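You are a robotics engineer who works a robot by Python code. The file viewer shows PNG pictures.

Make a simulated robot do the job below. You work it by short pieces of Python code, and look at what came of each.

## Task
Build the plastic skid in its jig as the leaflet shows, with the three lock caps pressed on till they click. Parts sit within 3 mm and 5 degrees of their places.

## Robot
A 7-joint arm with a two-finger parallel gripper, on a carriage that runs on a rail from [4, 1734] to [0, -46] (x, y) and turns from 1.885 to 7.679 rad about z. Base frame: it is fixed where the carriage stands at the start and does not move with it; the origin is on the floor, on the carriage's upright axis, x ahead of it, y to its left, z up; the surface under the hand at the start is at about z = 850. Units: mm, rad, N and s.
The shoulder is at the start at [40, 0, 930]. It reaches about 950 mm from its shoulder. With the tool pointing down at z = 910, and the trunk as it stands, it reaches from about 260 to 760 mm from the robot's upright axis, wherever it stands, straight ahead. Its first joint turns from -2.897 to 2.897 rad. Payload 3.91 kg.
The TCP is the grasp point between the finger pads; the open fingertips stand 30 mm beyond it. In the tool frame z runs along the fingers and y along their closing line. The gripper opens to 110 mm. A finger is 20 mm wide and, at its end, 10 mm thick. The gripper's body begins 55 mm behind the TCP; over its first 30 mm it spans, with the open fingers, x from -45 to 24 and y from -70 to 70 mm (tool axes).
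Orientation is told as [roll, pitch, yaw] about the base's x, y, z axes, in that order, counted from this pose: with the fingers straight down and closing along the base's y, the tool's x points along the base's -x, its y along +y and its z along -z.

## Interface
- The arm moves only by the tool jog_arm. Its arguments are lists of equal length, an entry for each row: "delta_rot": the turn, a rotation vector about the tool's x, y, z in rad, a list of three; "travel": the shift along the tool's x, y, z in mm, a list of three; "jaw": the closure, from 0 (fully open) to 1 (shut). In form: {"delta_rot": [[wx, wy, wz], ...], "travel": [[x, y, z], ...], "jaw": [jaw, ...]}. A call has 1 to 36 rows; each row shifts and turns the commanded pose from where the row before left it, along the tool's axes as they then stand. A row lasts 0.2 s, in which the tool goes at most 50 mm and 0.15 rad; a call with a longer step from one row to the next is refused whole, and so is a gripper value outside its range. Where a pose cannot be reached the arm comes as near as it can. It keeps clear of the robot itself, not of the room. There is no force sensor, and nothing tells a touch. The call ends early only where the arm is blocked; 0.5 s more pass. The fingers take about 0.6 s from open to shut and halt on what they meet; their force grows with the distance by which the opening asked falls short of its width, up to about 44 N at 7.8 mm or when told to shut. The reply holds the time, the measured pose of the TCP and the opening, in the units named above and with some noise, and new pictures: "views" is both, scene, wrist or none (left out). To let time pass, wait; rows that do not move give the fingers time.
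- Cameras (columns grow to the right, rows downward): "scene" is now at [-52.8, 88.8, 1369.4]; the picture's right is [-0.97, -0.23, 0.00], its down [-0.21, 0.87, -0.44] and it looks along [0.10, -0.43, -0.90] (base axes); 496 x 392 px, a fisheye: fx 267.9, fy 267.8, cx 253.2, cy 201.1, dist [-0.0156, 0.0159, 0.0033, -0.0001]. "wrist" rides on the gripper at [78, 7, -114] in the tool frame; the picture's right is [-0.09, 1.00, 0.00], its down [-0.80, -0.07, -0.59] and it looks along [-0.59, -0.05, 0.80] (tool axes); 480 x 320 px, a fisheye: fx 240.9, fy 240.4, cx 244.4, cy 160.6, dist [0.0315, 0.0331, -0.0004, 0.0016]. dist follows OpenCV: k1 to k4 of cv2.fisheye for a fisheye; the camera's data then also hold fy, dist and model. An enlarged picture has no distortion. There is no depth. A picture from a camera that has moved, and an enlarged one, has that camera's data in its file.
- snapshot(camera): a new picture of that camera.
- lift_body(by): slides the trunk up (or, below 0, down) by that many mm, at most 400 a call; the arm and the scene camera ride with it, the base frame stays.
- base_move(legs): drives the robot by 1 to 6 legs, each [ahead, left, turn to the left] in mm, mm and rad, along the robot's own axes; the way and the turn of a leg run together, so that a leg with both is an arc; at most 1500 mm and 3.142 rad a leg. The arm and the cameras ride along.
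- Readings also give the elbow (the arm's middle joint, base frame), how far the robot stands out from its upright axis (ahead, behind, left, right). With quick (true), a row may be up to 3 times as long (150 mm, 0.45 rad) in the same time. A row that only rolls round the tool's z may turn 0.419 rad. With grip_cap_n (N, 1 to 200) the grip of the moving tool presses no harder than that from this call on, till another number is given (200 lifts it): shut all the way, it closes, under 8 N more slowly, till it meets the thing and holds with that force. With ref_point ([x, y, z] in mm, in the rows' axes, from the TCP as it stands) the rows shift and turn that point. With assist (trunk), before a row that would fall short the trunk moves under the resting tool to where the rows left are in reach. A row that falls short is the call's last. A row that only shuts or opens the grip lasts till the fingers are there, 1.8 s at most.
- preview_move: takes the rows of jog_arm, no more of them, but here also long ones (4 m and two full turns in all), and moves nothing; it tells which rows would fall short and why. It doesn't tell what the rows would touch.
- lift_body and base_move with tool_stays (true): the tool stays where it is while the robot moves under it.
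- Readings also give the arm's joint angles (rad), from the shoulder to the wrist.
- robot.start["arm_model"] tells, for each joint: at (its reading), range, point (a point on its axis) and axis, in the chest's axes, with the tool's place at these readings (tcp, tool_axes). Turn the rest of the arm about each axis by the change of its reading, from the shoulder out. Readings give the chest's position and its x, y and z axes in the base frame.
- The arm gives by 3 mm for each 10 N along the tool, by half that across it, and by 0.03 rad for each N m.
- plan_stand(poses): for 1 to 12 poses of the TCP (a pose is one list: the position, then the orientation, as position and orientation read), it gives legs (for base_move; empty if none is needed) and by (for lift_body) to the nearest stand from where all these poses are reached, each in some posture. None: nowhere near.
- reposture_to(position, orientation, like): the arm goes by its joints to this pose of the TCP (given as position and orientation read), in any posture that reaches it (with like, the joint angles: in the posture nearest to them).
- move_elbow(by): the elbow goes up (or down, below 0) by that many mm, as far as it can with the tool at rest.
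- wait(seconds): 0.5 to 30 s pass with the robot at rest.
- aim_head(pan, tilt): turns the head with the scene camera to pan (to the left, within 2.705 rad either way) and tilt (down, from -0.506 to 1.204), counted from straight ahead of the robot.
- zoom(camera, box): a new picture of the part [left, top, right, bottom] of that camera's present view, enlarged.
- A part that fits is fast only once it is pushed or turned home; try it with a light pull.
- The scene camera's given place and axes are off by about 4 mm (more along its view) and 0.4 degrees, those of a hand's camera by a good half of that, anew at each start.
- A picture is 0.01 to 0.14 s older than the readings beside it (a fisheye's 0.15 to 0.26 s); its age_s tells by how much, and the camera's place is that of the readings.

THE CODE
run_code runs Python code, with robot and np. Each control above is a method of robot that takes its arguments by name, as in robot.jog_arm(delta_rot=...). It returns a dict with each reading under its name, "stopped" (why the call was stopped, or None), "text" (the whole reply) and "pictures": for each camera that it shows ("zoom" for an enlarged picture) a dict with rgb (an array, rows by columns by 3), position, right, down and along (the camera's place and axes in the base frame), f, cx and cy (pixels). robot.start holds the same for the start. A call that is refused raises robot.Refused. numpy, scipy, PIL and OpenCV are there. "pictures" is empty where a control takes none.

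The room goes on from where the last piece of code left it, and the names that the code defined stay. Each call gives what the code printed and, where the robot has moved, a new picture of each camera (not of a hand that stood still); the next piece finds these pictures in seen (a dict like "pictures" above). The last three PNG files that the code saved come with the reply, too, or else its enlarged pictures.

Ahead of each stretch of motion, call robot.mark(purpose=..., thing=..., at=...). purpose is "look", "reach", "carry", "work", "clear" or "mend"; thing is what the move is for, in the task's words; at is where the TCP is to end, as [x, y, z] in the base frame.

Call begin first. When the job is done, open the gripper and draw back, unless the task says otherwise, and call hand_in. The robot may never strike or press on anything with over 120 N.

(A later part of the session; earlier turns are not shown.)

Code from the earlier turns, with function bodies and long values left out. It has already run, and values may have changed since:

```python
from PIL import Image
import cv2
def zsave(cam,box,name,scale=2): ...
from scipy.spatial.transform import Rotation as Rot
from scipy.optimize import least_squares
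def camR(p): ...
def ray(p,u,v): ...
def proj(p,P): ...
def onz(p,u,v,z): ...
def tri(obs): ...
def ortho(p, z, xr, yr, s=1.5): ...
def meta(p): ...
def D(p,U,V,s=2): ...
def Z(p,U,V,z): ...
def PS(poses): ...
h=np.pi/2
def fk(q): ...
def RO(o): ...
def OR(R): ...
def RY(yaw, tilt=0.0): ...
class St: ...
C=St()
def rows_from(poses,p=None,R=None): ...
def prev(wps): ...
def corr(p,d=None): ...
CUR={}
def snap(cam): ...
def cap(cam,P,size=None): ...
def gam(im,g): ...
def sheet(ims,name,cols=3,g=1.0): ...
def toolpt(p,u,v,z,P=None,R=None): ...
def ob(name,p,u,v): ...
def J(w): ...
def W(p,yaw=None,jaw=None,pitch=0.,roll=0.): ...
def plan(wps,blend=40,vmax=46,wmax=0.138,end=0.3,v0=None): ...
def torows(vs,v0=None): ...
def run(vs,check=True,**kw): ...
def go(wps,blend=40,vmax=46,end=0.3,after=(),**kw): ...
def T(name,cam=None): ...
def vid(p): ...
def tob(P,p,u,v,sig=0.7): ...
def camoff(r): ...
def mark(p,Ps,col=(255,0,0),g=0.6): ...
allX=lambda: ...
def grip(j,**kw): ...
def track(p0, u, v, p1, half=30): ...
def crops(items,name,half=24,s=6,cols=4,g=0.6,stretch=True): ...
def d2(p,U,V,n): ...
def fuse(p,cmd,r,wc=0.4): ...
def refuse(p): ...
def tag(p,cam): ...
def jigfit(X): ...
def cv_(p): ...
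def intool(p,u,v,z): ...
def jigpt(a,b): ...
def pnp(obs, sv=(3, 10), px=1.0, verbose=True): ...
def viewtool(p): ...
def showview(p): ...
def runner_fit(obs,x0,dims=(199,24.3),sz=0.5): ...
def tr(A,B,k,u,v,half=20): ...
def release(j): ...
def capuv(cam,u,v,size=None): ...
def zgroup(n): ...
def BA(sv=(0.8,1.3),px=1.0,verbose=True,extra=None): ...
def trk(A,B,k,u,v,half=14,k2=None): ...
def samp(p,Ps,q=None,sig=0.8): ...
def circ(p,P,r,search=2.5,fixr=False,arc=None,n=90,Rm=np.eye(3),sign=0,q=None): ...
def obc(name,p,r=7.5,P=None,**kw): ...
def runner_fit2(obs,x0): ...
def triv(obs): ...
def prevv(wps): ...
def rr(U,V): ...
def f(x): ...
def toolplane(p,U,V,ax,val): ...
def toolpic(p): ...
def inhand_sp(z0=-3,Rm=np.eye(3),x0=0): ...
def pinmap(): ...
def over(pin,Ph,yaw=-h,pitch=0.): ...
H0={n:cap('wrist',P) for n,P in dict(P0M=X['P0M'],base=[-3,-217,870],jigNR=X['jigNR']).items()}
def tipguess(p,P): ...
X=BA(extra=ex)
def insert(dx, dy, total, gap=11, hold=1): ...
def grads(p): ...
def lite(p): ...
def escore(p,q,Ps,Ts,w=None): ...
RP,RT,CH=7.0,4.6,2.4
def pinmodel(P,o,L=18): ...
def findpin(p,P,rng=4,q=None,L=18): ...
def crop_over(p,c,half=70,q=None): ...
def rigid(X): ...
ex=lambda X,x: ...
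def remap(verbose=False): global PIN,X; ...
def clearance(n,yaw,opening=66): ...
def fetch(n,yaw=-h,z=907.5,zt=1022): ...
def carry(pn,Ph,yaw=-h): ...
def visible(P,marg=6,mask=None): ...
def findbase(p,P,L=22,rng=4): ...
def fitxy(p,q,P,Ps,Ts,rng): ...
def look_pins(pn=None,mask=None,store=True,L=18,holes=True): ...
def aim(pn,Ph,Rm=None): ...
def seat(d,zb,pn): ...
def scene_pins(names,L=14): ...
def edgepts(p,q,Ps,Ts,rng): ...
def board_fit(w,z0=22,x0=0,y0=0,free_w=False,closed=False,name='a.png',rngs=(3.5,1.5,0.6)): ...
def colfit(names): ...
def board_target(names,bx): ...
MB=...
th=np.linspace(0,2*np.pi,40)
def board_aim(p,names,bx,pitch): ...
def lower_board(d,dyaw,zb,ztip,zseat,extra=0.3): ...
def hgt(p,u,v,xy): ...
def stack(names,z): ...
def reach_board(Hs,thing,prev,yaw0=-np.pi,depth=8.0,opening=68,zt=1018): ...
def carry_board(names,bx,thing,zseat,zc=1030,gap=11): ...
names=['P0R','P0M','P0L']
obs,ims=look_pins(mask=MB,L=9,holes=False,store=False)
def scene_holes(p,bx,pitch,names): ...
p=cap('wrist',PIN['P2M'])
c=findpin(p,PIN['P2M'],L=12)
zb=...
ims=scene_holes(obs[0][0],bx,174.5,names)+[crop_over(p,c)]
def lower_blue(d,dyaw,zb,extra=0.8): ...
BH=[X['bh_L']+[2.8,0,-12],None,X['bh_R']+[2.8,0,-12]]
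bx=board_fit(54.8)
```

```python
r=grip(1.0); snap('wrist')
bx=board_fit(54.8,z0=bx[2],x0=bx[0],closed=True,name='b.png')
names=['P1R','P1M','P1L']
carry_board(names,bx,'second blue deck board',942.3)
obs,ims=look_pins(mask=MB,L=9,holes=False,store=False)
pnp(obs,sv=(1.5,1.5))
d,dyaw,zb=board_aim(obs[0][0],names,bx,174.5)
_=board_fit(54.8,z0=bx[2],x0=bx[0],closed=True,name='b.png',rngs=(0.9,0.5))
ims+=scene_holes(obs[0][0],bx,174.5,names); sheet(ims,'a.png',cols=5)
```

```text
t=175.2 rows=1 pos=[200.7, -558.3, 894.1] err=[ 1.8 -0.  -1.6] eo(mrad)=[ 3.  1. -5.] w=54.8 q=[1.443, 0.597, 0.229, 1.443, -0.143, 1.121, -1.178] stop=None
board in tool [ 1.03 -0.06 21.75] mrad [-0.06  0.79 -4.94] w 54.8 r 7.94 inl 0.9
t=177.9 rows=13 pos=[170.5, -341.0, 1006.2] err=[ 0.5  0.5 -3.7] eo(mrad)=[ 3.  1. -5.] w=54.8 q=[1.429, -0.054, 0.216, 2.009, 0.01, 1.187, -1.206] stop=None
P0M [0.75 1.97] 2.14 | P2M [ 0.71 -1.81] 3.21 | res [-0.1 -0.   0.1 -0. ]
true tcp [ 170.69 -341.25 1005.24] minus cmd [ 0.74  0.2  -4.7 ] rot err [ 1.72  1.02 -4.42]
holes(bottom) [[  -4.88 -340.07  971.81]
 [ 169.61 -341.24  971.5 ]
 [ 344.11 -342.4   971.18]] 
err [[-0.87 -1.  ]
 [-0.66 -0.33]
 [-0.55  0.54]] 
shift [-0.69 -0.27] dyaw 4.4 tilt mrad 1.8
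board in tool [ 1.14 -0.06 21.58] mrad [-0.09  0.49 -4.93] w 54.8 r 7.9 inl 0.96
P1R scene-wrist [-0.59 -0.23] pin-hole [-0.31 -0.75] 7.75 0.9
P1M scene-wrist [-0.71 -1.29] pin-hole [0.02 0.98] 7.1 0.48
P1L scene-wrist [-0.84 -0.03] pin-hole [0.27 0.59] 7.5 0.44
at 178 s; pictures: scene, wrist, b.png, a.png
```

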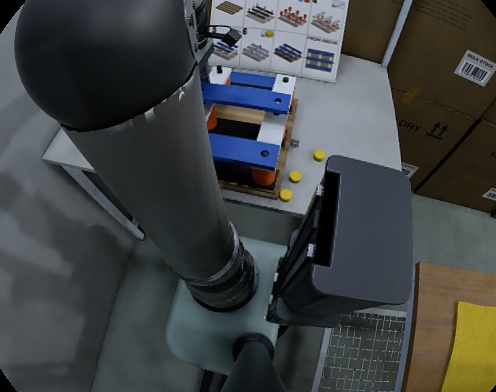

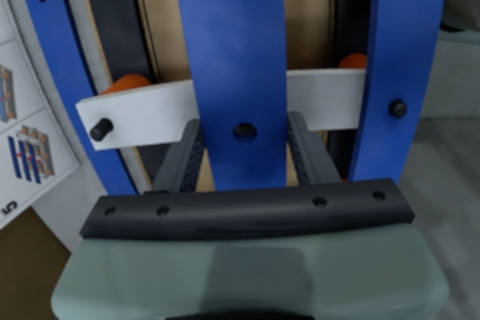

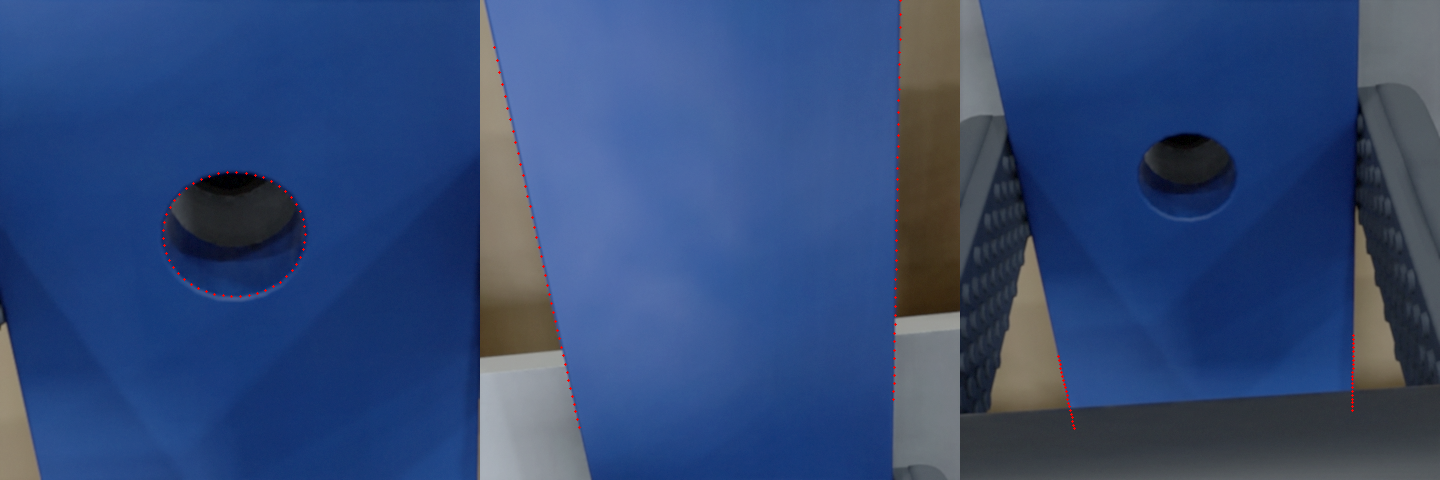

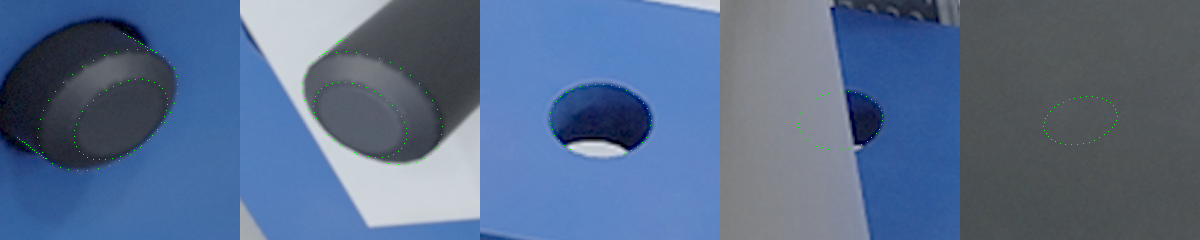

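```python
lower_blue(np.array([-0.5,-0.2]),0.004,zb,extra=2.0)
snap('scene'); snap('wrist'); sheet([cap('scene',[-5,-341,950]),capuv('wrist',245,130,size=130)],'b.png',g=0.7)
```

```text
t=180.0 rows=10 pos=[170.7, -340.7, 977.1] err=[ 1.2  1.  -1.6] eo(mrad)=[ 3.  3. -3.] w=54.8 q=[1.419, -0.03, 0.211, 2.066, 0.005, 1.105, -1.206] stop=None
at 180 s; pictures: scene, wrist, b.png
```

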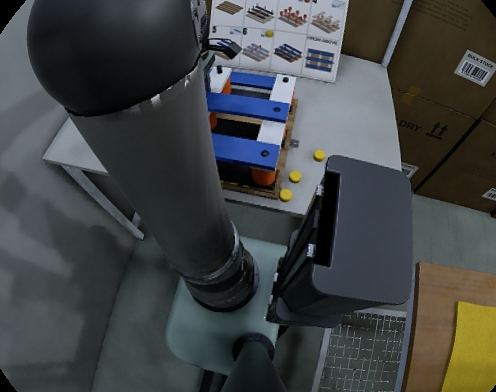

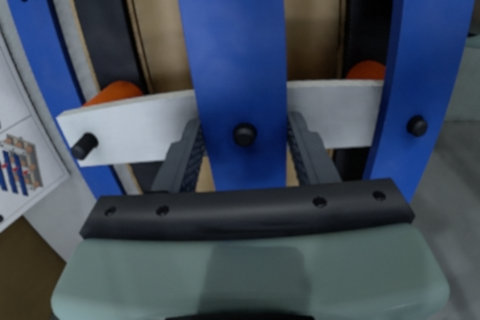

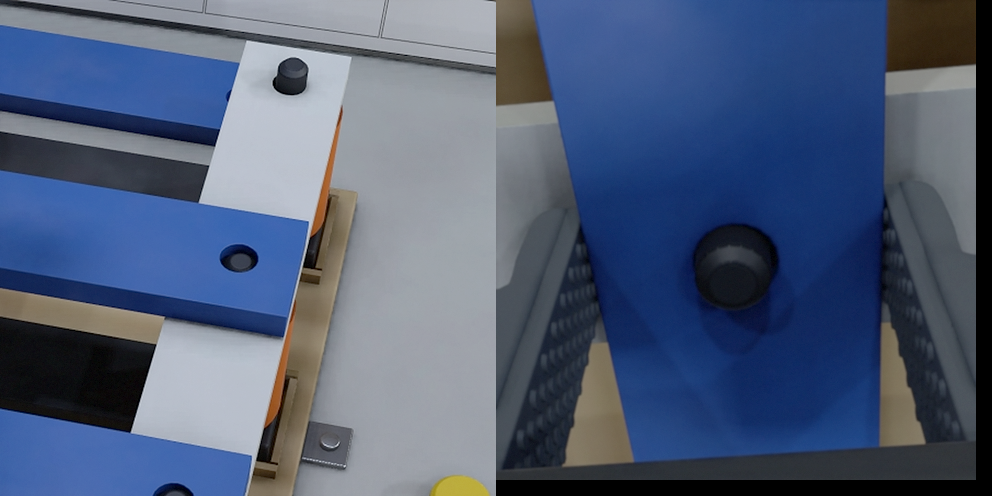

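```python
BH=[X['bh_L']+[5.3,-0.3,-24],None,X['bh_R']+[5.3,-0.3,-24]]
reach_board(BH,'third blue deck board','second blue deck board',yaw0=0,opening=70,zt=1020,depth=7.5)
bx=board_fit(54.8)
snap('scene'); sheet([cap('scene',[-5,-290,950]),cap('scene',[345,-290,950])],'b.png',g=0.7)
```

```text
t=180.6 rows=1 pos=[170.7, -340.7, 977.2] err=[ 1.2  1.  -1.5] eo(mrad)=[ 3.  3. -3.] w=69.9 q=[1.419, -0.03, 0.211, 2.066, 0.005, 1.105, -1.206] stop=None
t=183.3 rows=13 pos=[203.6, -557.4, 880.8] err=[ 2.2  1.2 -3.4] eo(mrad)=[3. 3. 1.] w=69.9 q=[1.443, 0.609, 0.234, 1.463, -0.152, 1.087, -1.175] stop=None
board in tool [ 0.43 -1.59 20.82] mrad [-0.46  0.38  2.06] w 54.8 r 7.9 inl 0.93
at 183 s; pictures: scene, wrist, a.png, b.png
```

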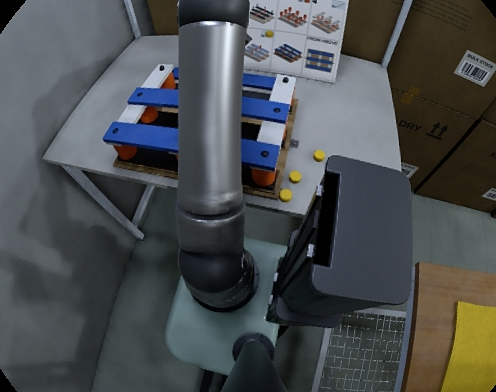

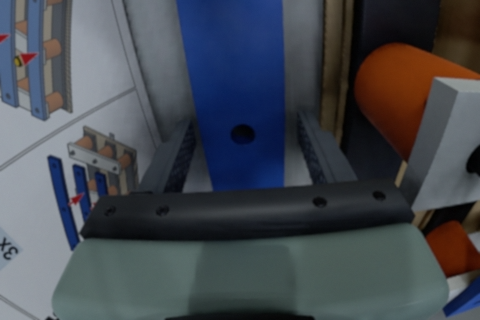

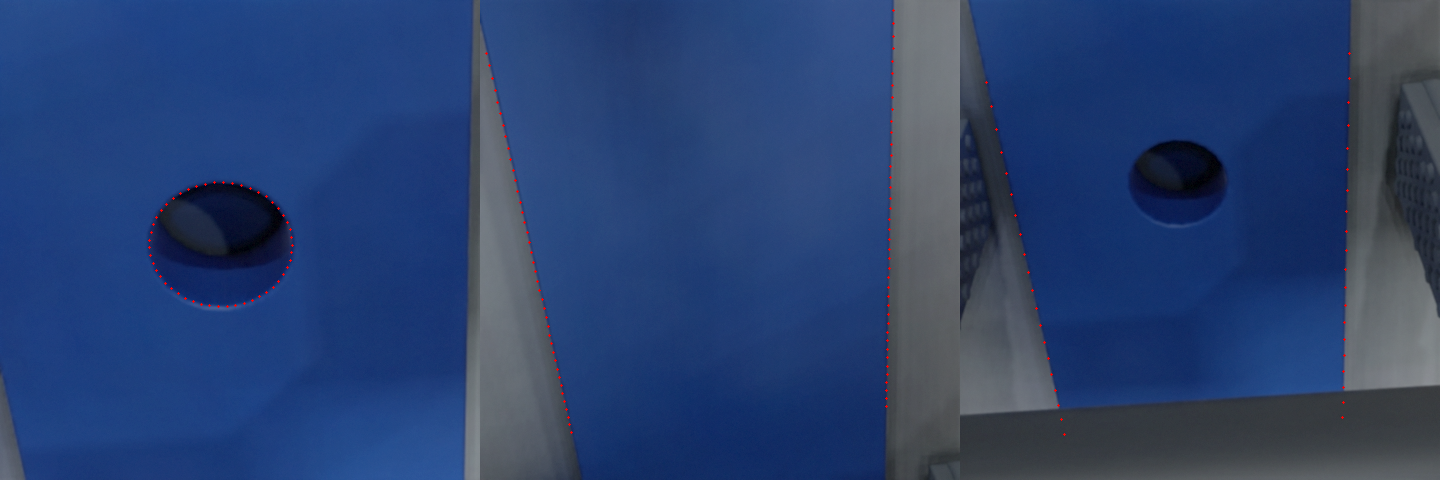

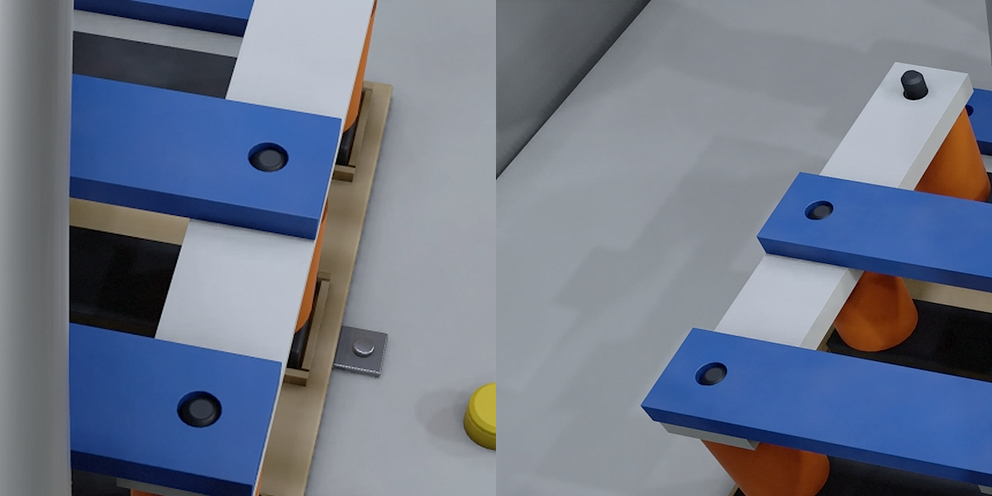

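```python
r=grip(1.0); snap('wrist')
bx=board_fit(54.8,z0=bx[2],x0=bx[0],closed=True,name='b.png')
names=['P2R','P2M','P2L']
carry_board(names,bx,'third blue deck board',942.3,zc=1028,gap=12)
obs,ims=look_pins(mask=MB,L=9,holes=False,store=False)
for n in ['P0M']:
    if not any(np.allclose(o[3],PIN[n]) for o in obs):
        p=cap('wrist',PIN[n]); c=findpin(p,PIN[n],L=9); print(n,c['P']-PIN[n],c['ratio']); ims.append(crop_over(p,c))
        if c['ratio']>2: obs.append((p,*c['uv'],PIN[n]))
pnp(obs,sv=(1.5,1.5))
d,dyaw,zb=board_aim(obs[0][0],names,bx,174.5)
_=board_fit(54.8,z0=bx[2],x0=bx[0],closed=True,name='b.png',rngs=(0.9,0.5))
ims+=scene_holes(obs[0][0],bx,174.5,names); sheet(ims,'a.png',cols=5)
```

```text
t=184.3 rows=1 pos=[203.5, -557.3, 880.8] err=[ 2.1  1.3 -3.4] eo(mrad)=[1. 3. 1.] w=54.6 q=[1.443, 0.609, 0.234, 1.464, -0.152, 1.087, -1.175] stop=None
board in tool [ 0.33 -0.07 20.75] mrad [-0.67  1.16  1.84] w 54.8 r 7.91 inl 0.93
t=186.4 rows=10 pos=[167.5, -464.9, 1009.2] err=[-0.8  0.9 -0.7] eo(mrad)=[ 1.  3. -4.] w=54.6 q=[1.524, 0.251, 0.271, 1.644, -0.072, 1.257, -1.234] stop=None
P0L [0.48 0.63] 1.5 | P1M [ 0.26 -0.26] 2.3 | code60:34: RuntimeWarning: divide by zero encountered in scalar divide
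  return dict(P=Q,uv=proj(q,Q)[0],score=-s.fun,ratio=s.fun/np.median(S),pts=Ps+Q)
P0M [ 3.99 -3.85  0.  ] -inf
res [ 0. -0.]
true tcp [ 168.11 -465.32 1009.54] minus cmd [-0.18  0.49 -0.4 ] rot err [ 0.78  1.88 -3.67]
holes(bottom) [[  -6.79 -464.1   977.33]
 [ 167.71 -465.35  976.79]
 [ 342.2  -466.61  976.26]] 
err [[ 0.08 -1.17]
 [ 0.29 -0.53]
 [ 0.41  0.11]] 
shift [ 0.26 -0.53] dyaw 3.7 tilt mrad 3.0
board in tool [ 0.42 -0.04 20.64] mrad [-0.32  0.87  1.61] w 54.8 r 7.92 inl 0.94
P2R scene-wrist [0.16 1.95] pin-hole [-0.12 -3.09] 7.52 0.81
P2M scene-wrist [-0.31  1.22] pin-hole [ 0.57 -1.73] 7.28 0.36
P2L scene-wrist [1.44 0.06] pin-hole [-1.06  0.07] 7.99 0.42
at 186 s; pictures: scene, wrist, b.png, a.png
```

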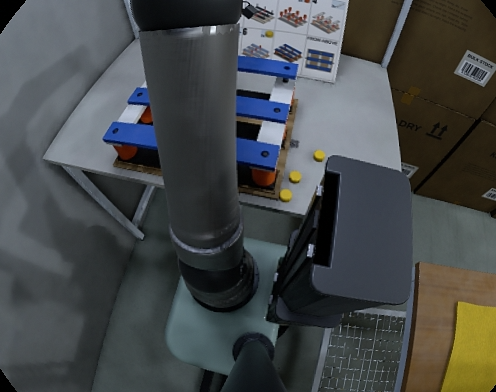

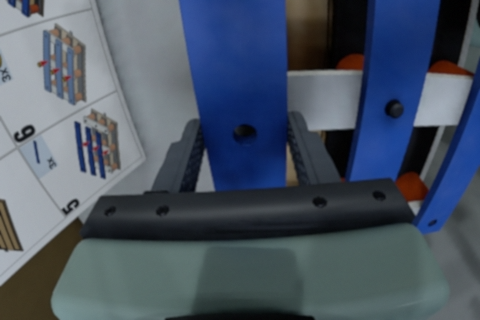

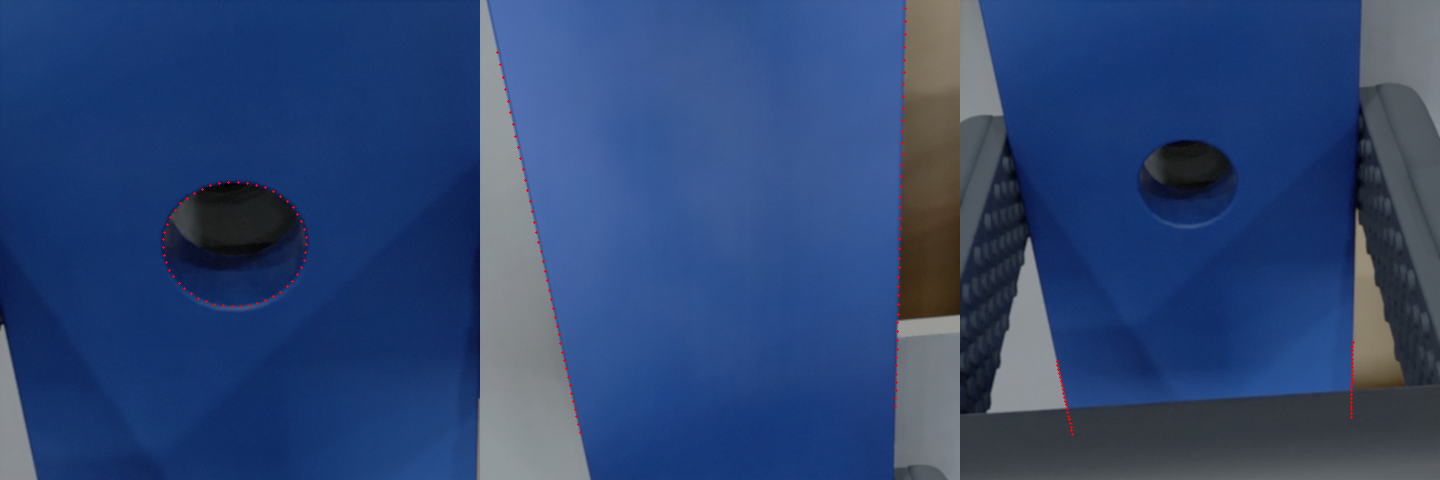

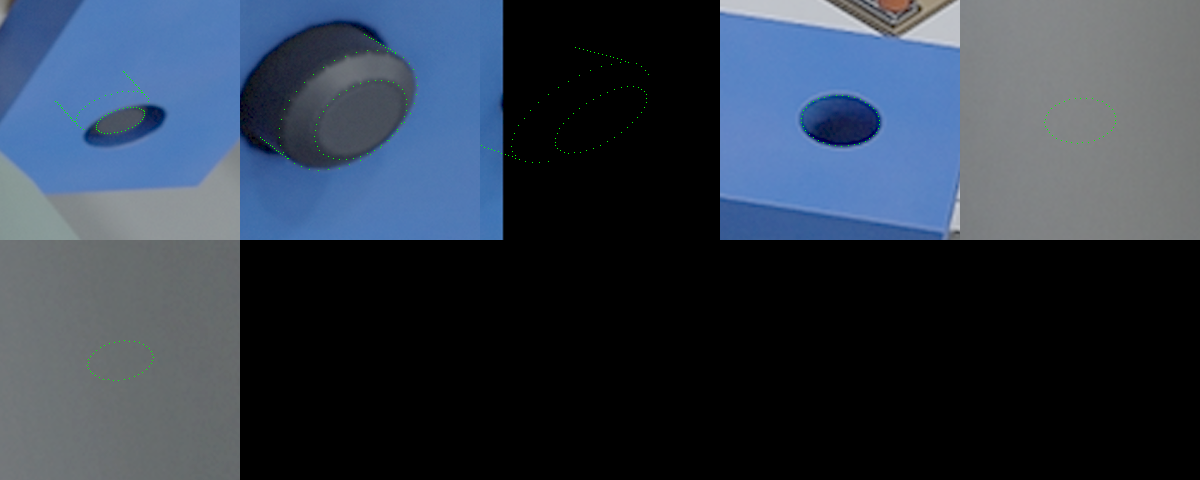

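```python
lower_blue(np.array([0.2,-1.25]),0.0037,zb-0.9,extra=1.2)
snap('scene'); snap('wrist'); sheet([cap('scene',[-5,-466,950]),capuv('wrist',245,130,size=130)],'b.png',g=0.7)
CAPS=dict(a=[-59.5,-187,868],b=[-72,-238,868],c=[-120,-312,868]); SC={n:cap('scene',P) for n,P in CAPS.items()}
sheet([cv2.resize(SC[n]['rgb'][148:348,148:348],None,fx=2.4,fy=2.4,interpolation=cv2.INTER_CUBIC) for n in SC],'a.png',g=0.8)
```

```text
t=188.5 rows=10 pos=[166.7, -467.1, 975.3] err=[-1.8 -0.   0.1] eo(mrad)=[-1.  3.  1.] w=54.6 q=[1.518, 0.278, 0.262, 1.703, -0.08, 1.171, -1.239] stop=None
at 189 s; pictures: scene, wrist, b.png, a.png
```

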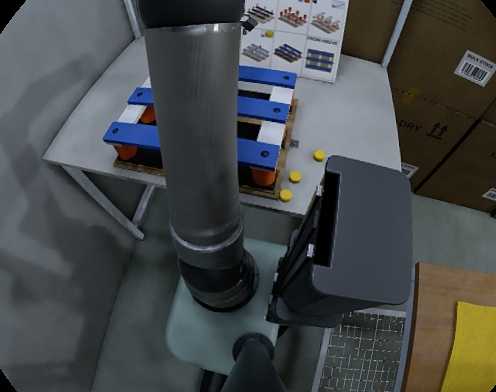

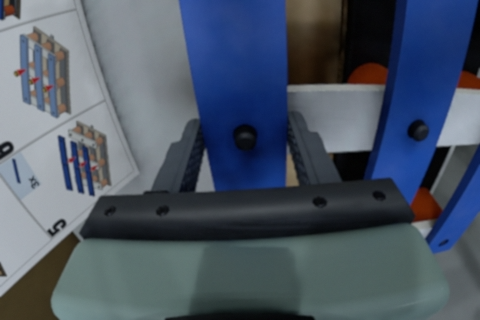

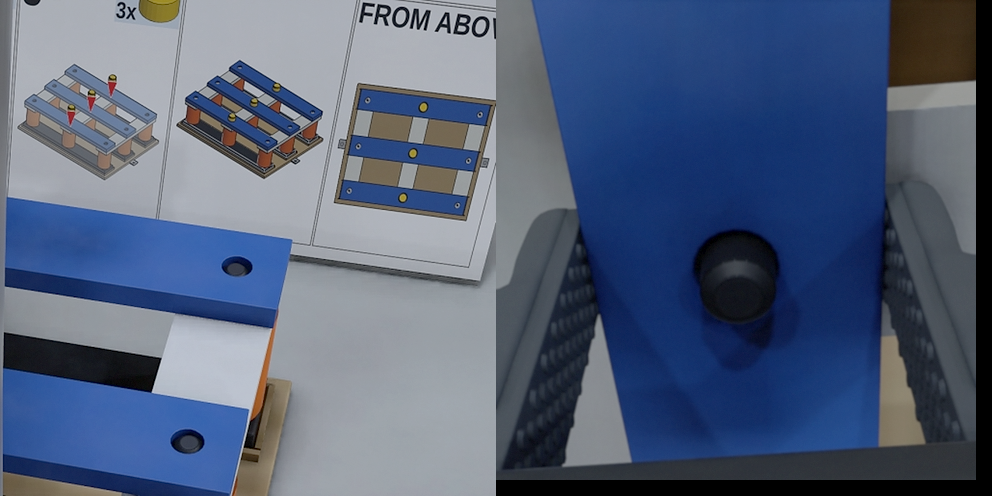

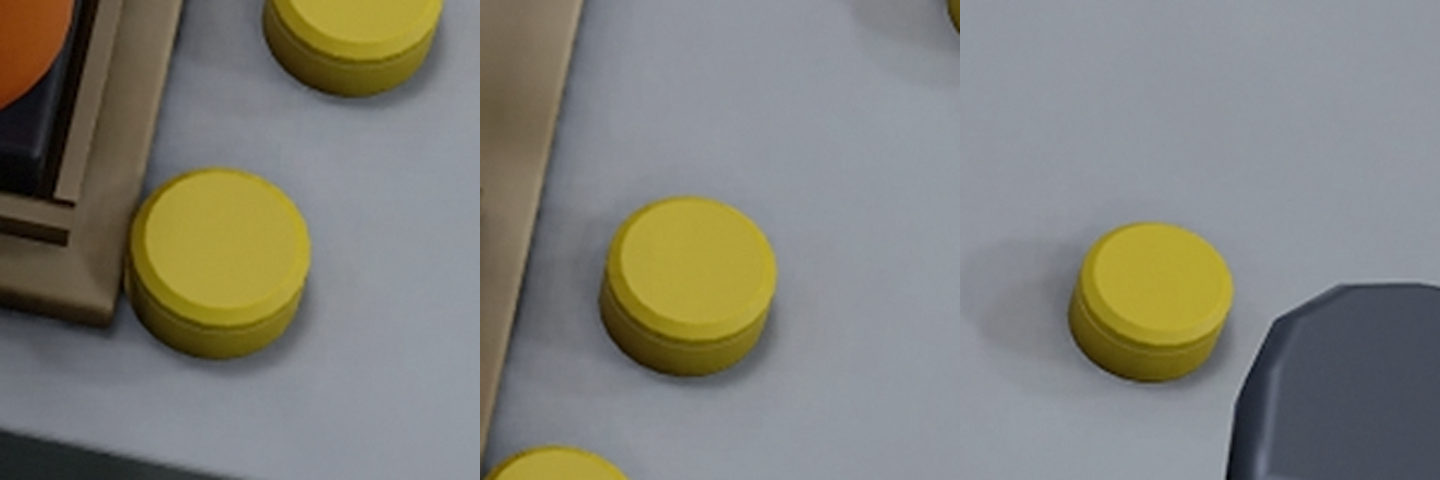

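```python
pa=H0['jigNR']; c1=circ(pa,onz(cv_(pa),197,331,866),12,search=1.2); c2=circ(SC['a'],onz(cv_(SC['a']),241.5,247,866),12,search=1.2)
print(c1,c2); Pa,e=triv([(pa,*c1['uv']),(SC['a'],*c2['uv'])]); print(Pa,e)
ZC=Pa[2]; ims=[]
for n,uv in dict(a=(241.5,247),b=(236.5,254),c=(231,258)).items():
    p=SC[n]; c=circ(p,onz(cv_(p),*uv,ZC),12,search=1.2); CAPS[n]=c['P']
    cb=circ(p,np.r_[c['P'][:2],849.7],14,search=2,arc=(0.2,2.9)); 
    print(n,c['P'],round(c['r'],2),round(c['frac'],2),'base',cb['P'],round(cb['r'],2),round(cb['frac'],2))
    c['pts']=np.r_[c['P']+c['r']*np.c_[np.cos(th),np.sin(th),0*th],cb['P']+cb['r']*np.c_[np.cos(th),np.sin(th),0*th]]; ims.append(crop_over(p,c,half=60))
sheet([cv2.resize(i,None,fx=2,fy=2) for i in ims],'a.png')
```

```text
{'P': array([ -59.09, -188.29,  866.  ]), 'r': np.float64(12.718581852859531), 'rms': np.float64(0.09626314694009738), 'frac': np.float64(0.6444444444444445), 'uv': array([193.32, 335.34])} {'P': array([ -59.26, -188.34,  866.  ]), 'r': np.float64(12.273427604675135), 'rms': np.float64(0.13823631290904123), 'frac': np.float64(0.6666666666666666), 'uv': array([240.96, 246.8 ])}
[ -59.19 -188.37  865.85] [np.float64(0.0824205002576588), np.float64(0.08242050025772796)]
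a [ -59.26 -188.42  865.85] 12.28 0.67 base [ -59.05 -189.32  849.7 ] 13.73 0.88
b [ -72.22 -239.68  865.85] 12.23 0.62 base [ -72.05 -240.92  849.7 ] 13.66 0.98
c [-120.45 -313.69  865.85] 12.11 0.7 base [-120.74 -315.49  849.7 ] 13.79 0.9
at 189 s; pictures: a.png
```

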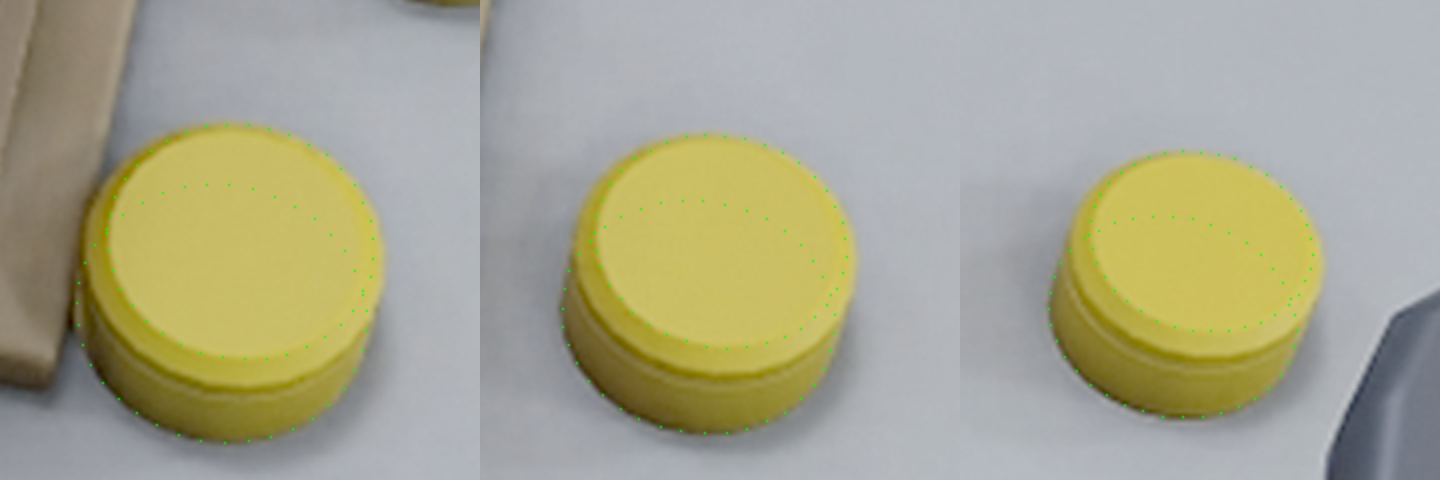

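```python
CAPS=dict(a=np.array([-59.1,-188.8,866.]),b=np.array([-72.1,-240.3,866.]),c=np.array([-120.6,-314.6,866.]))
P=CAPS['c']; g=np.r_[P[:2],885.0]; p0=C.v[:3].copy()
wps=[W([p0[0],p0[1],1020]),W([g[0],g[1],1018],yaw=-h,jaw=J(44)),W(g)]
vs=plan(wps,blend=[25,45],v0=np.r_[C.v[:6],J(70)],end=0.2); t=robot.preview_move(**torows(vs))['text']; assert 'every row' in t,t
robot.mark(purpose='clear',thing='third blue deck board',at=[p0[0],p0[1],1020]); release(J(70))
robot.mark(purpose='reach',thing='first lock cap',at=list(g))
go(wps,blend=[25,45],end=0.2,after=[J(44)]*3,check=False); snap('wrist')
K=capuv('wrist',245,135); sheet([K],'a.png',g=0.8); Image.open('a.png').resize((960,960),Image.BICUBIC).save('a.png')
```

```text
t=189.1 rows=1 pos=[166.7, -467.2, 975.4] err=[-1.8 -0.1  0.2] eo(mrad)=[-1.  3.  1.] w=69.7 q=[1.518, 0.279, 0.262, 1.702, -0.08, 1.171, -1.239] stop=None
t=193.2 rows=20 pos=[-118.8, -314.6, 884.0] err=[ 1.8  0.  -1. ] eo(mrad)=[-0.  3.  1.] w=45.0 q=[1.812, 0.072, -0.232, 2.255, 0.019, 0.817, -0.485] stop=None
at 193 s; pictures: scene, wrist, a.png
```

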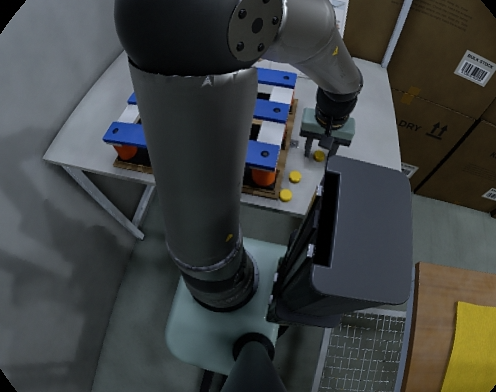

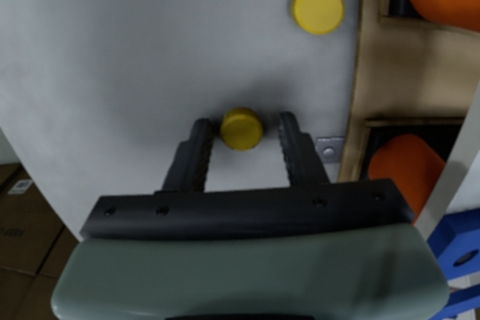

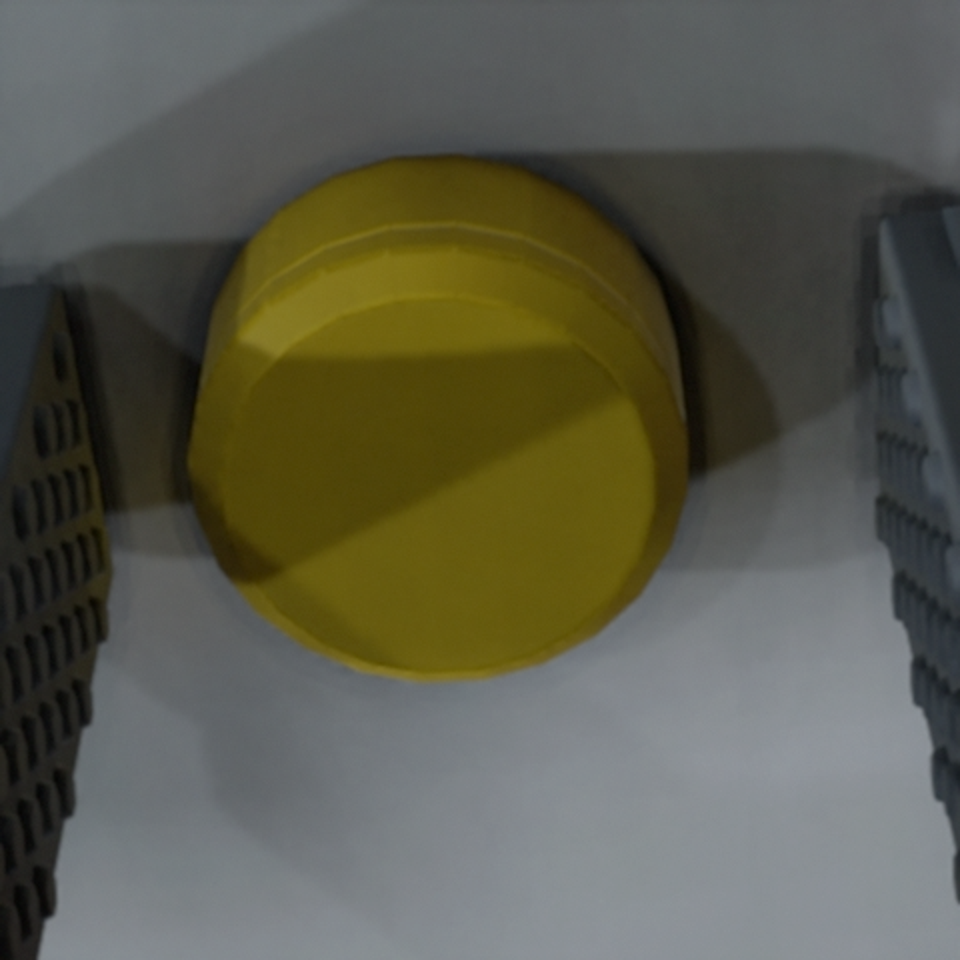

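```python
pt=cap('wrist',X['tabR']); ct=circ(pt,X['tabR'],4.8,search=2.5); print(ct['P']-X['tabR'],ct['r'],ct['frac'],CUR['wrist']['raw']['tcp'])
def capmodel(x,sh,o,closed):
    r1,r2,ch,r3,Hc=sh; a0=np.arctan2(o[1]-x[1],o[0]-x[0]); Ps=[];Ts=[]
    def arc(r,z,a):
        Ps.append(np.c_[x[0]+r*np.cos(a),x[1]+r*np.sin(a),0*a+x[2]+z]); Ts.append(np.c_[-np.sin(a),np.cos(a),0*a])
    arc(r1,0,a0+np.linspace(-2.2,2.2,44)); arc(r2,ch,a0+np.r_[np.linspace(-1.0,1.0,16),np.linspace(2.0,4.28,30)]); 
    if not closed: arc(r2,ch,a0+np.r_[np.linspace(1.45,2.0,10),-np.linspace(1.45,2.0,10)])
    arc(r3,Hc,a0+np.linspace(-0.9,0.9,26))
    return np.vstack(Ps),np.vstack(Ts)
def cap_fit(x0,sh=None,closed=False,zs=3,name='a.png',rngs=(0.7,0.45,0.3)):
    K=capuv('wrist',245,135); q=toolpic(K); free=sh is None; sh0=np.array([11.7,13.7,2,13.8,16.2] if free else sh)
    x0=np.array(x0,float); best=None
    for dx in np.arange(-3,3.1,0.3):
        for dy in np.arange(-3,3.1,0.3) if not closed else np.arange(-.6,.61,.3):
            P,T=capmodel(x0+[dx,dy,0],sh0,q['position'],closed); sc=escore(K,q,P,T).mean()
            if best is None or sc>best[0]: best=(sc,dx,dy)
    x=np.r_[x0+[best[1],best[2],0],sh0]
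    for rg in rngs:
        e,nn,ok=edgepts(K,q,*capmodel(x[:3],x[3:],q['position'],closed),rg*q['f']/150)
        f=lambda x:np.r_[((proj(q,capmodel(x[:3],x[3:],q['position'],closed)[0])-e)*nn).sum(1)*ok*150/q['f']/0.08,(x[2]-x0[2])/(0.02 if free else zs),(x[3:]-sh0)/(0.5 if free else 0.005)]
        s=least_squares(f,x,loss='cauchy',f_scale=1.5); x=s.x
    print('cap top in tool',x[:3],'shape',x[3:],'inl',round((np.abs(s.fun)<1.5).mean(),2))
    im=gam(K['rgb'],0.6).copy()
    for u,v in proj(q,capmodel(x[:3],x[3:],q['position'],closed)[0]): cv2.circle(im,(int(round(u)),int(round(v))),1,(255,0,0),-1)
    Image.fromarray(im).save(name); return x
cx=cap_fit([0,-1.5,18.3])
```

```text
[-1.21  0.06  0.  ] 4.362260061510356 0.7222222222222222 [-119.79 -315.12  884.41]
cap top in tool [ 1.85 -2.31 18.3 ] shape [11.75 13.53  1.82 13.97 15.97] inl 0.84
at 193 s; pictures: a.png
```

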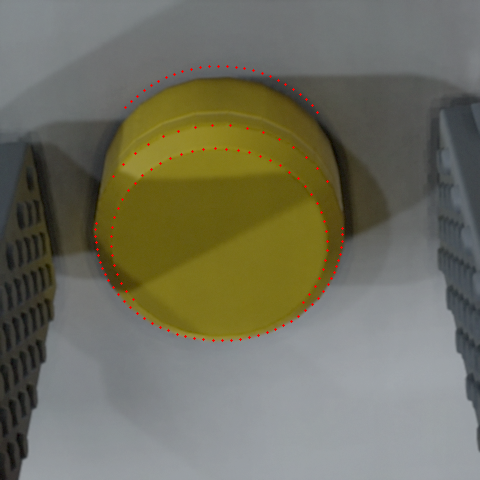

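```python
def cap_fit2(x0,**kw):
    return cap_fit(x0,**kw)
import types
def cap_fit(x0,sh=None,closed=False,zs=3,name='a.png',rngs=(0.7,0.45,0.3),free=False,srch=3):
    K=capuv('wrist',245,135); q=toolpic(K); sh0=np.array(sh,float)
    x0=np.array(x0,float); best=None
    for dx in np.arange(-srch,srch+.1,0.3):
        for dy in np.arange(-srch,srch+.1,0.3) if not closed else np.arange(-.6,.61,.3):
            P,T=capmodel(x0+[dx,dy,0],sh0,q['position'],closed); sc=escore(K,q,P,T).mean()
            if best is None or sc>best[0]: best=(sc,dx,dy)
    x=np.r_[x0+[best[1],best[2],0],sh0]
    for rg in rngs:
        e,nn,ok=edgepts(K,q,*capmodel(x[:3],x[3:],q['position'],closed),rg*q['f']/150)
        f=lambda x:np.r_[((proj(q,capmodel(x[:3],x[3:],q['position'],closed)[0])-e)*nn).sum(1)*ok*150/q['f']/0.08,(x[2]-x0[2])/(0.02 if free else zs),(x[3:]-sh0)/(np.array([.3,.3,.3,.03,1]) if free else 0.005)]
        s=least_squares(f,x,loss='cauchy',f_scale=1.5); x=s.x
    print('cap top in tool',x[:3],'shape',x[3:],'inl',round((np.abs(s.fun)<1.5).mean(),2))
    im=gam(K['rgb'],0.6).copy()
    for u,v in proj(q,capmodel(x[:3],x[3:],q['position'],closed)[0]): cv2.circle(im,(int(round(u)),int(round(v))),1,(255,0,0),-1)
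    Image.fromarray(im).save(name); return x
cx=cap_fit([0.5,-2.3,20.7],sh=[11.9,13.7,1.85,13.85,13.8],free=True)
```

```text
cap top in tool [ 0.47 -2.47 20.7 ] shape [11.96 13.82  1.93 13.85 14.03] inl 0.82
at 193 s; pictures: a.png
```

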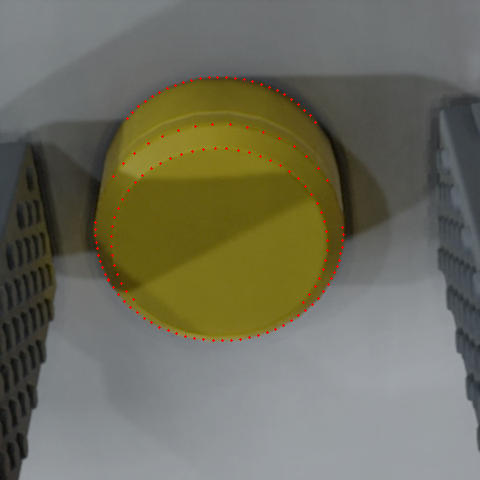

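```python
SH=np.array([12.0,13.88,1.93,13.9,14.03])
v=C.v.copy(); v[0]-=2.0; v[2]-=2.0; u=v.copy(); u[6]=1.0
run([v,v,u]); snap('wrist')
cx=cap_fit([0.5,0,19.3],sh=SH,closed=True,name='b.png')
def carry_cap(pn,cx,thing,yaw=-np.pi,gap=36):
    R=RO([0,0,yaw]); t=PIN[pn][:2]-(R@cx[:3])[:2]; zh=PIN[pn][2]+gap+14+cx[2]; p0=C.v[:3].copy()
    robot.mark(purpose='carry',thing=thing,at=[t[0],t[1],954.4+14+cx[2]])
    return go([W([p0[0],p0[1],zh+16],yaw=C.v[5]),W([t[0],t[1],zh+16],yaw=yaw),W([t[0],t[1],zh])],blend=[42,14],after=[1,1,1])
carry_cap('P2M',cx,'first lock cap'); snap('wrist')
cx=cap_fit(cx[:3],sh=SH,closed=True,name='b.png',srch=0.9)
K=capuv('wrist',245,105); sheet([mark(K,[PIN['P2M']])],'a.png')
```

```text
t=194.4 rows=3 pos=[-121.8, -315.6, 882.5] err=[ 0.8 -1.  -0.5] eo(mrad)=[-0.  3.  1.] w=26.6 q=[1.815, 0.079, -0.236, 2.251, 0.021, 0.813, -0.494] stop=None
cap top in tool [ 0.67 -0.16 19.74] shape [12.   13.88  1.93 13.9  14.03] inl 0.89
t=198.5 rows=20 pos=[168.4, -465.5, 1035.3] err=[1.1 0.5 0.4] eo(mrad)=[-3.  0. -5.] w=26.6 q=[1.517, 0.237, 0.262, 1.59, -0.063, 1.319, 1.899] stop=None
cap top in tool [ 1.07 -0.09 18.88] shape [11.9  13.88  1.93 13.9  14.03] inl 0.89
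at 199 s; pictures: scene, wrist, b.png, a.png
```

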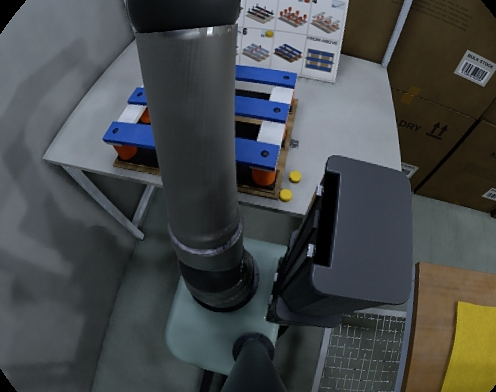

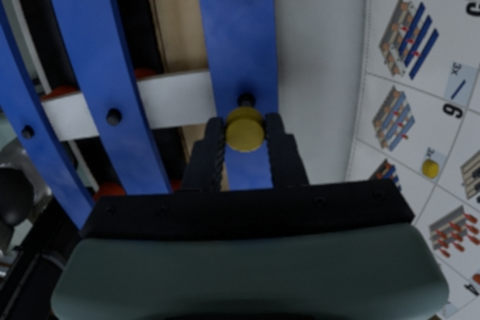

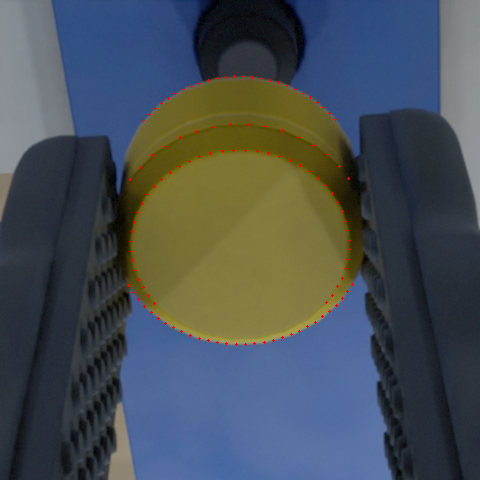

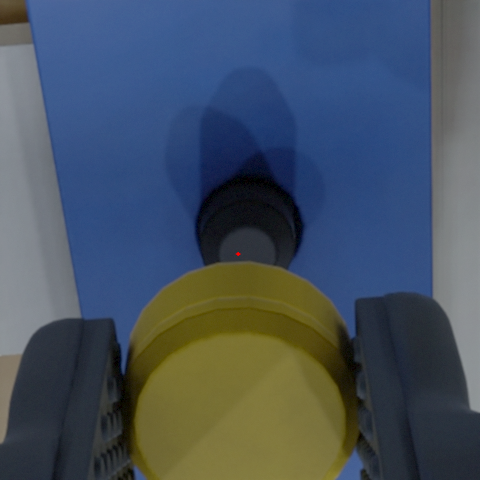

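```python
def halfpin(p,P):
    q=cv_(p); o=q['position']; d=(o-P)[:2]; a0=np.arctan2(d[1],d[0]); Ps=[];Ts=[]
    for a in a0+np.linspace(-1.65,1.65,36): Ps.append([RT*np.cos(a),RT*np.sin(a),0]); Ts.append([-np.sin(a),np.cos(a),0])
    for a in a0+np.linspace(-1.6,1.6,24): Ps.append([RP*np.cos(a),RP*np.sin(a),-CH]); Ts.append([-np.sin(a),np.cos(a),0])
    return fitxy(p,q,P,np.array(Ps),np.array(Ts),3)
MC=np.array([(97,190),(160,187),(195,115),(225,100),(265,100),(295,110),(330,177),(392,173),(420,215),(455,290),(455,330),(45,330),(48,295),(74,232)],np.float32)
def cap_aim(pn,cx,others):
    K=capuv('wrist',245,105); c=halfpin(K,PIN[pn]); print(pn,c['P']-PIN[pn],round(c['ratio'],2)); obs=[(K,*c['uv'],PIN[pn])]; ims=[crop_over(K,c)]
    for n in others:
        p=cap('wrist',PIN[n]); c=findpin(p,PIN[n],L=9); print(n,c['P']-PIN[n],round(c['ratio'],2)); ims.append(crop_over(p,c))
        if c['ratio']>1.7: obs.append((p,*c['uv'],PIN[n]))
    sheet(ims,'a.png'); pnp(obs,sv=(1.5,1.5)); Pt,Rt=viewtool(K); bot=Pt+Rt@(cx[:3]+[0,0,14])
    print('cap foot',bot,'pin',PIN[pn],'shift',(PIN[pn]-bot)[:2]); return (PIN[pn]-bot)[:2],bot[2]
cx[:3]=[0.85,-0.12,19.3]
d,zb=cap_aim('P2M',cx,['P1M','P0M'])
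```

```text
P2M [-0.8  -1.41  0.  ] 1.73
P1M [-0.4   0.06  0.  ] 2.34
P0M [-0.28  0.91  0.  ] 2.34
res [-0.5 -0.6  0.8  0.5 -0.4  0.3]
true tcp [ 167.81 -464.74 1033.02] minus cmd [ 0.48  1.31 -1.91] rot err [-1.39 -0.07 -2.4 ]
cap foot [ 168.66 -464.67  999.72] pin [ 168.   -465.89  965.2 ] shift [-0.66 -1.22]
at 199 s; pictures: a.png
```

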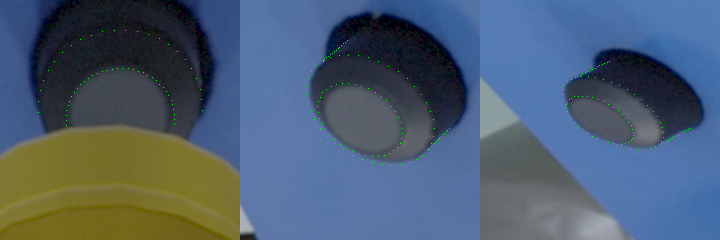

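```python
def cap_state(pn,cx0,others,name='a.png'):
    snap('wrist'); obs=[]; ims=[]
    for n in others:
        p=cap('wrist',PIN[n]); c=findpin(p,PIN[n],L=9,rng=6); ims.append(crop_over(p,c))
        print(n,(c['P']-PIN[n])[:2],round(c['ratio'],2),end=' | ')
        if c['ratio']>1.7: obs.append((p,*c['uv'],PIN[n]))
    c=cap_fit(cx0[:3],sh=SH,closed=True,name='b.png',srch=2.4)
    return obs,c,ims
v=C.v.copy(); v[:2]+=d; z0=v[2]; gap=zb-965.2; ZS=z0-(zb-954.4); vs=[]
for k in [gap*0.3,gap*0.7,gap-2,gap+2.5,gap+7,gap+11,gap+14,gap+14,gap+14]: u=v.copy(); u[2]=z0-k; vs.append(u)
robot.mark(purpose='work',thing='first lock cap',at=[v[0],v[1],987.7])
r=run(vs); print('seat cmd z',ZS)
obs,c,ims=cap_state('P2M',cx,['P1M']); sheet(ims,'a.png')
```

```text
t=200.4 rows=9 pos=[168.3, -466.7, 988.3] err=[1.6 0.6 1.9] eo(mrad)=[ 1. -0. -3.] w=26.6 q=[1.503, 0.269, 0.243, 1.677, -0.068, 1.206, 1.899] stop=None
seat cmd z 989.6105546515615
P1M [ 0.31 -1.9 ] 3.24 | cap top in tool [ 1.11 -0.09 18.76] shape [11.87 13.88  1.93 13.9  14.03] inl 0.86
at 200 s; pictures: scene, wrist, b.png, a.png
```

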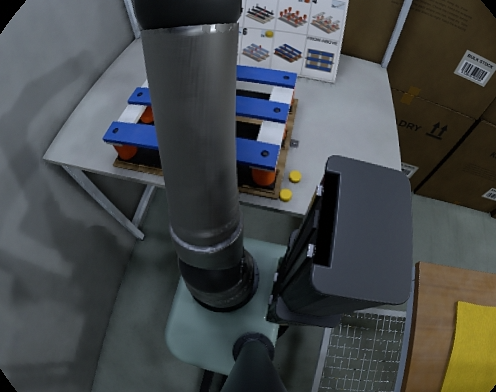

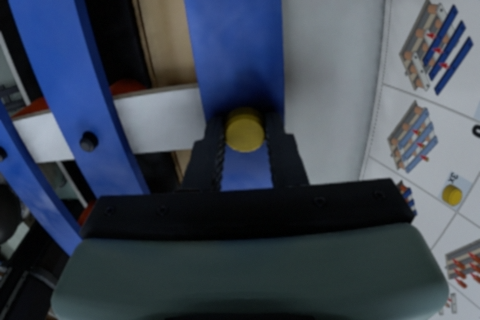

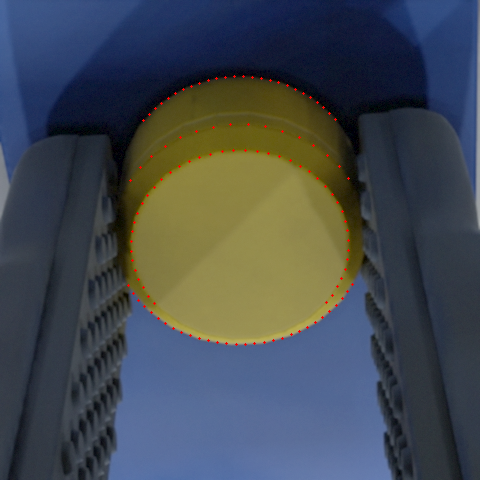

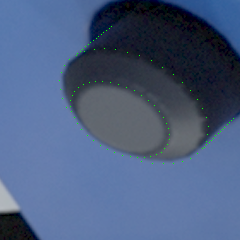

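```python
def deck_z(z0=34,name='a.png'):
    p=capuv('wrist',240,60,size=120); q=toolpic(p); xs=np.linspace(24,84,50); T=np.tile([1.,0,0],(100,1))
    def model(x): return np.r_[np.c_[xs,x[0]+27.4+x[2]*xs,x[1]+x[3]*xs],np.c_[xs,x[0]-27.4+x[2]*xs,x[1]+x[3]*xs]]
    x=np.array([0,z0,0,0.])
    for rg in (3.5,1.2,0.5):
        e,nn,ok=edgepts(p,q,model(x),T,rg*q['f']/150)
        s=least_squares(lambda x:np.r_[((proj(q,model(x))-e)*nn).sum(1)*ok*150/q['f']/0.08,x[3]/0.002],x,loss='cauchy',f_scale=max(1,rg*3),x_scale=[1,1,.01,.01]); x=s.x
    print('deck in tool: y',round(x[0],2),'z',round(x[1],2),'mrad',x[2:]*1e3,'inl',round((np.abs(s.fun)<1.5).mean(),2))
    im=gam(p['rgb'],0.7).copy()
    for u,v in proj(q,model(x)): cv2.circle(im,(int(round(u)),int(round(v))),1,(255,0,0),-1)
    Image.fromarray(im).save(name); return x
dk=deck_z(); pnp(obs,sv=(1.5,1.5))
```

```text
deck in tool: y 0.17 z 33.87 mrad [-3.79 -0.19] inl 1.0
res [-0.1  0. ]
true tcp [ 167.15 -466.45  988.59] minus cmd [0.48 0.81 2.18] rot err [ 1.17  0.48 -1.86]
at 200 s; pictures: a.png
```

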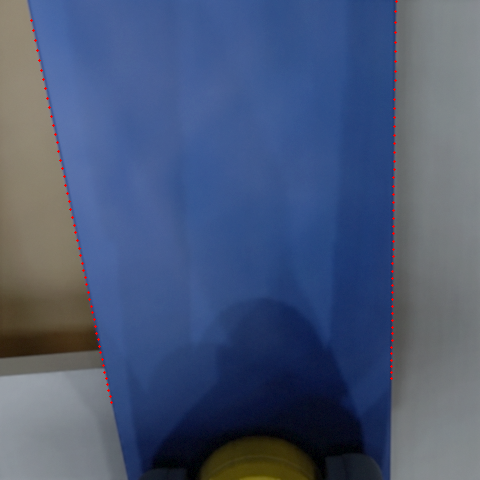

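```python
v=C.v.copy(); vs=[]
for k in [3.5,7,10,10,10,10]: u=v.copy(); u[2]-=k; vs.append(u)
r=run(vs)
obs,c,ims=cap_state('P2M',cx,['P1M']); dk=deck_z(); pnp(obs,sv=(3,2.5))
```

```text
t=201.7 rows=6 pos=[168.2, -466.6, 988.1] err=[ 1.5  0.7 11.7] eo(mrad)=[-9. -3. -1.] w=26.6 q=[1.501, 0.265, 0.239, 1.682, -0.066, 1.194, 1.895] stop=None
P1M [ 3.32 -5.64] 3.16 | cap top in tool [ 1.11 -0.08 18.55] shape [11.89 13.88  1.93 13.9  14.03] inl 0.82
deck in tool: y -0.07 z 33.6 mrad [-1.55  2.77] inl 1.0
res [-0.   0.1]
true tcp [ 165.71 -464.71  986.63] minus cmd [-0.96  2.55 10.22] rot err [-6.33 -2.43  0.07]
at 202 s; pictures: scene, wrist, b.png, a.png
```

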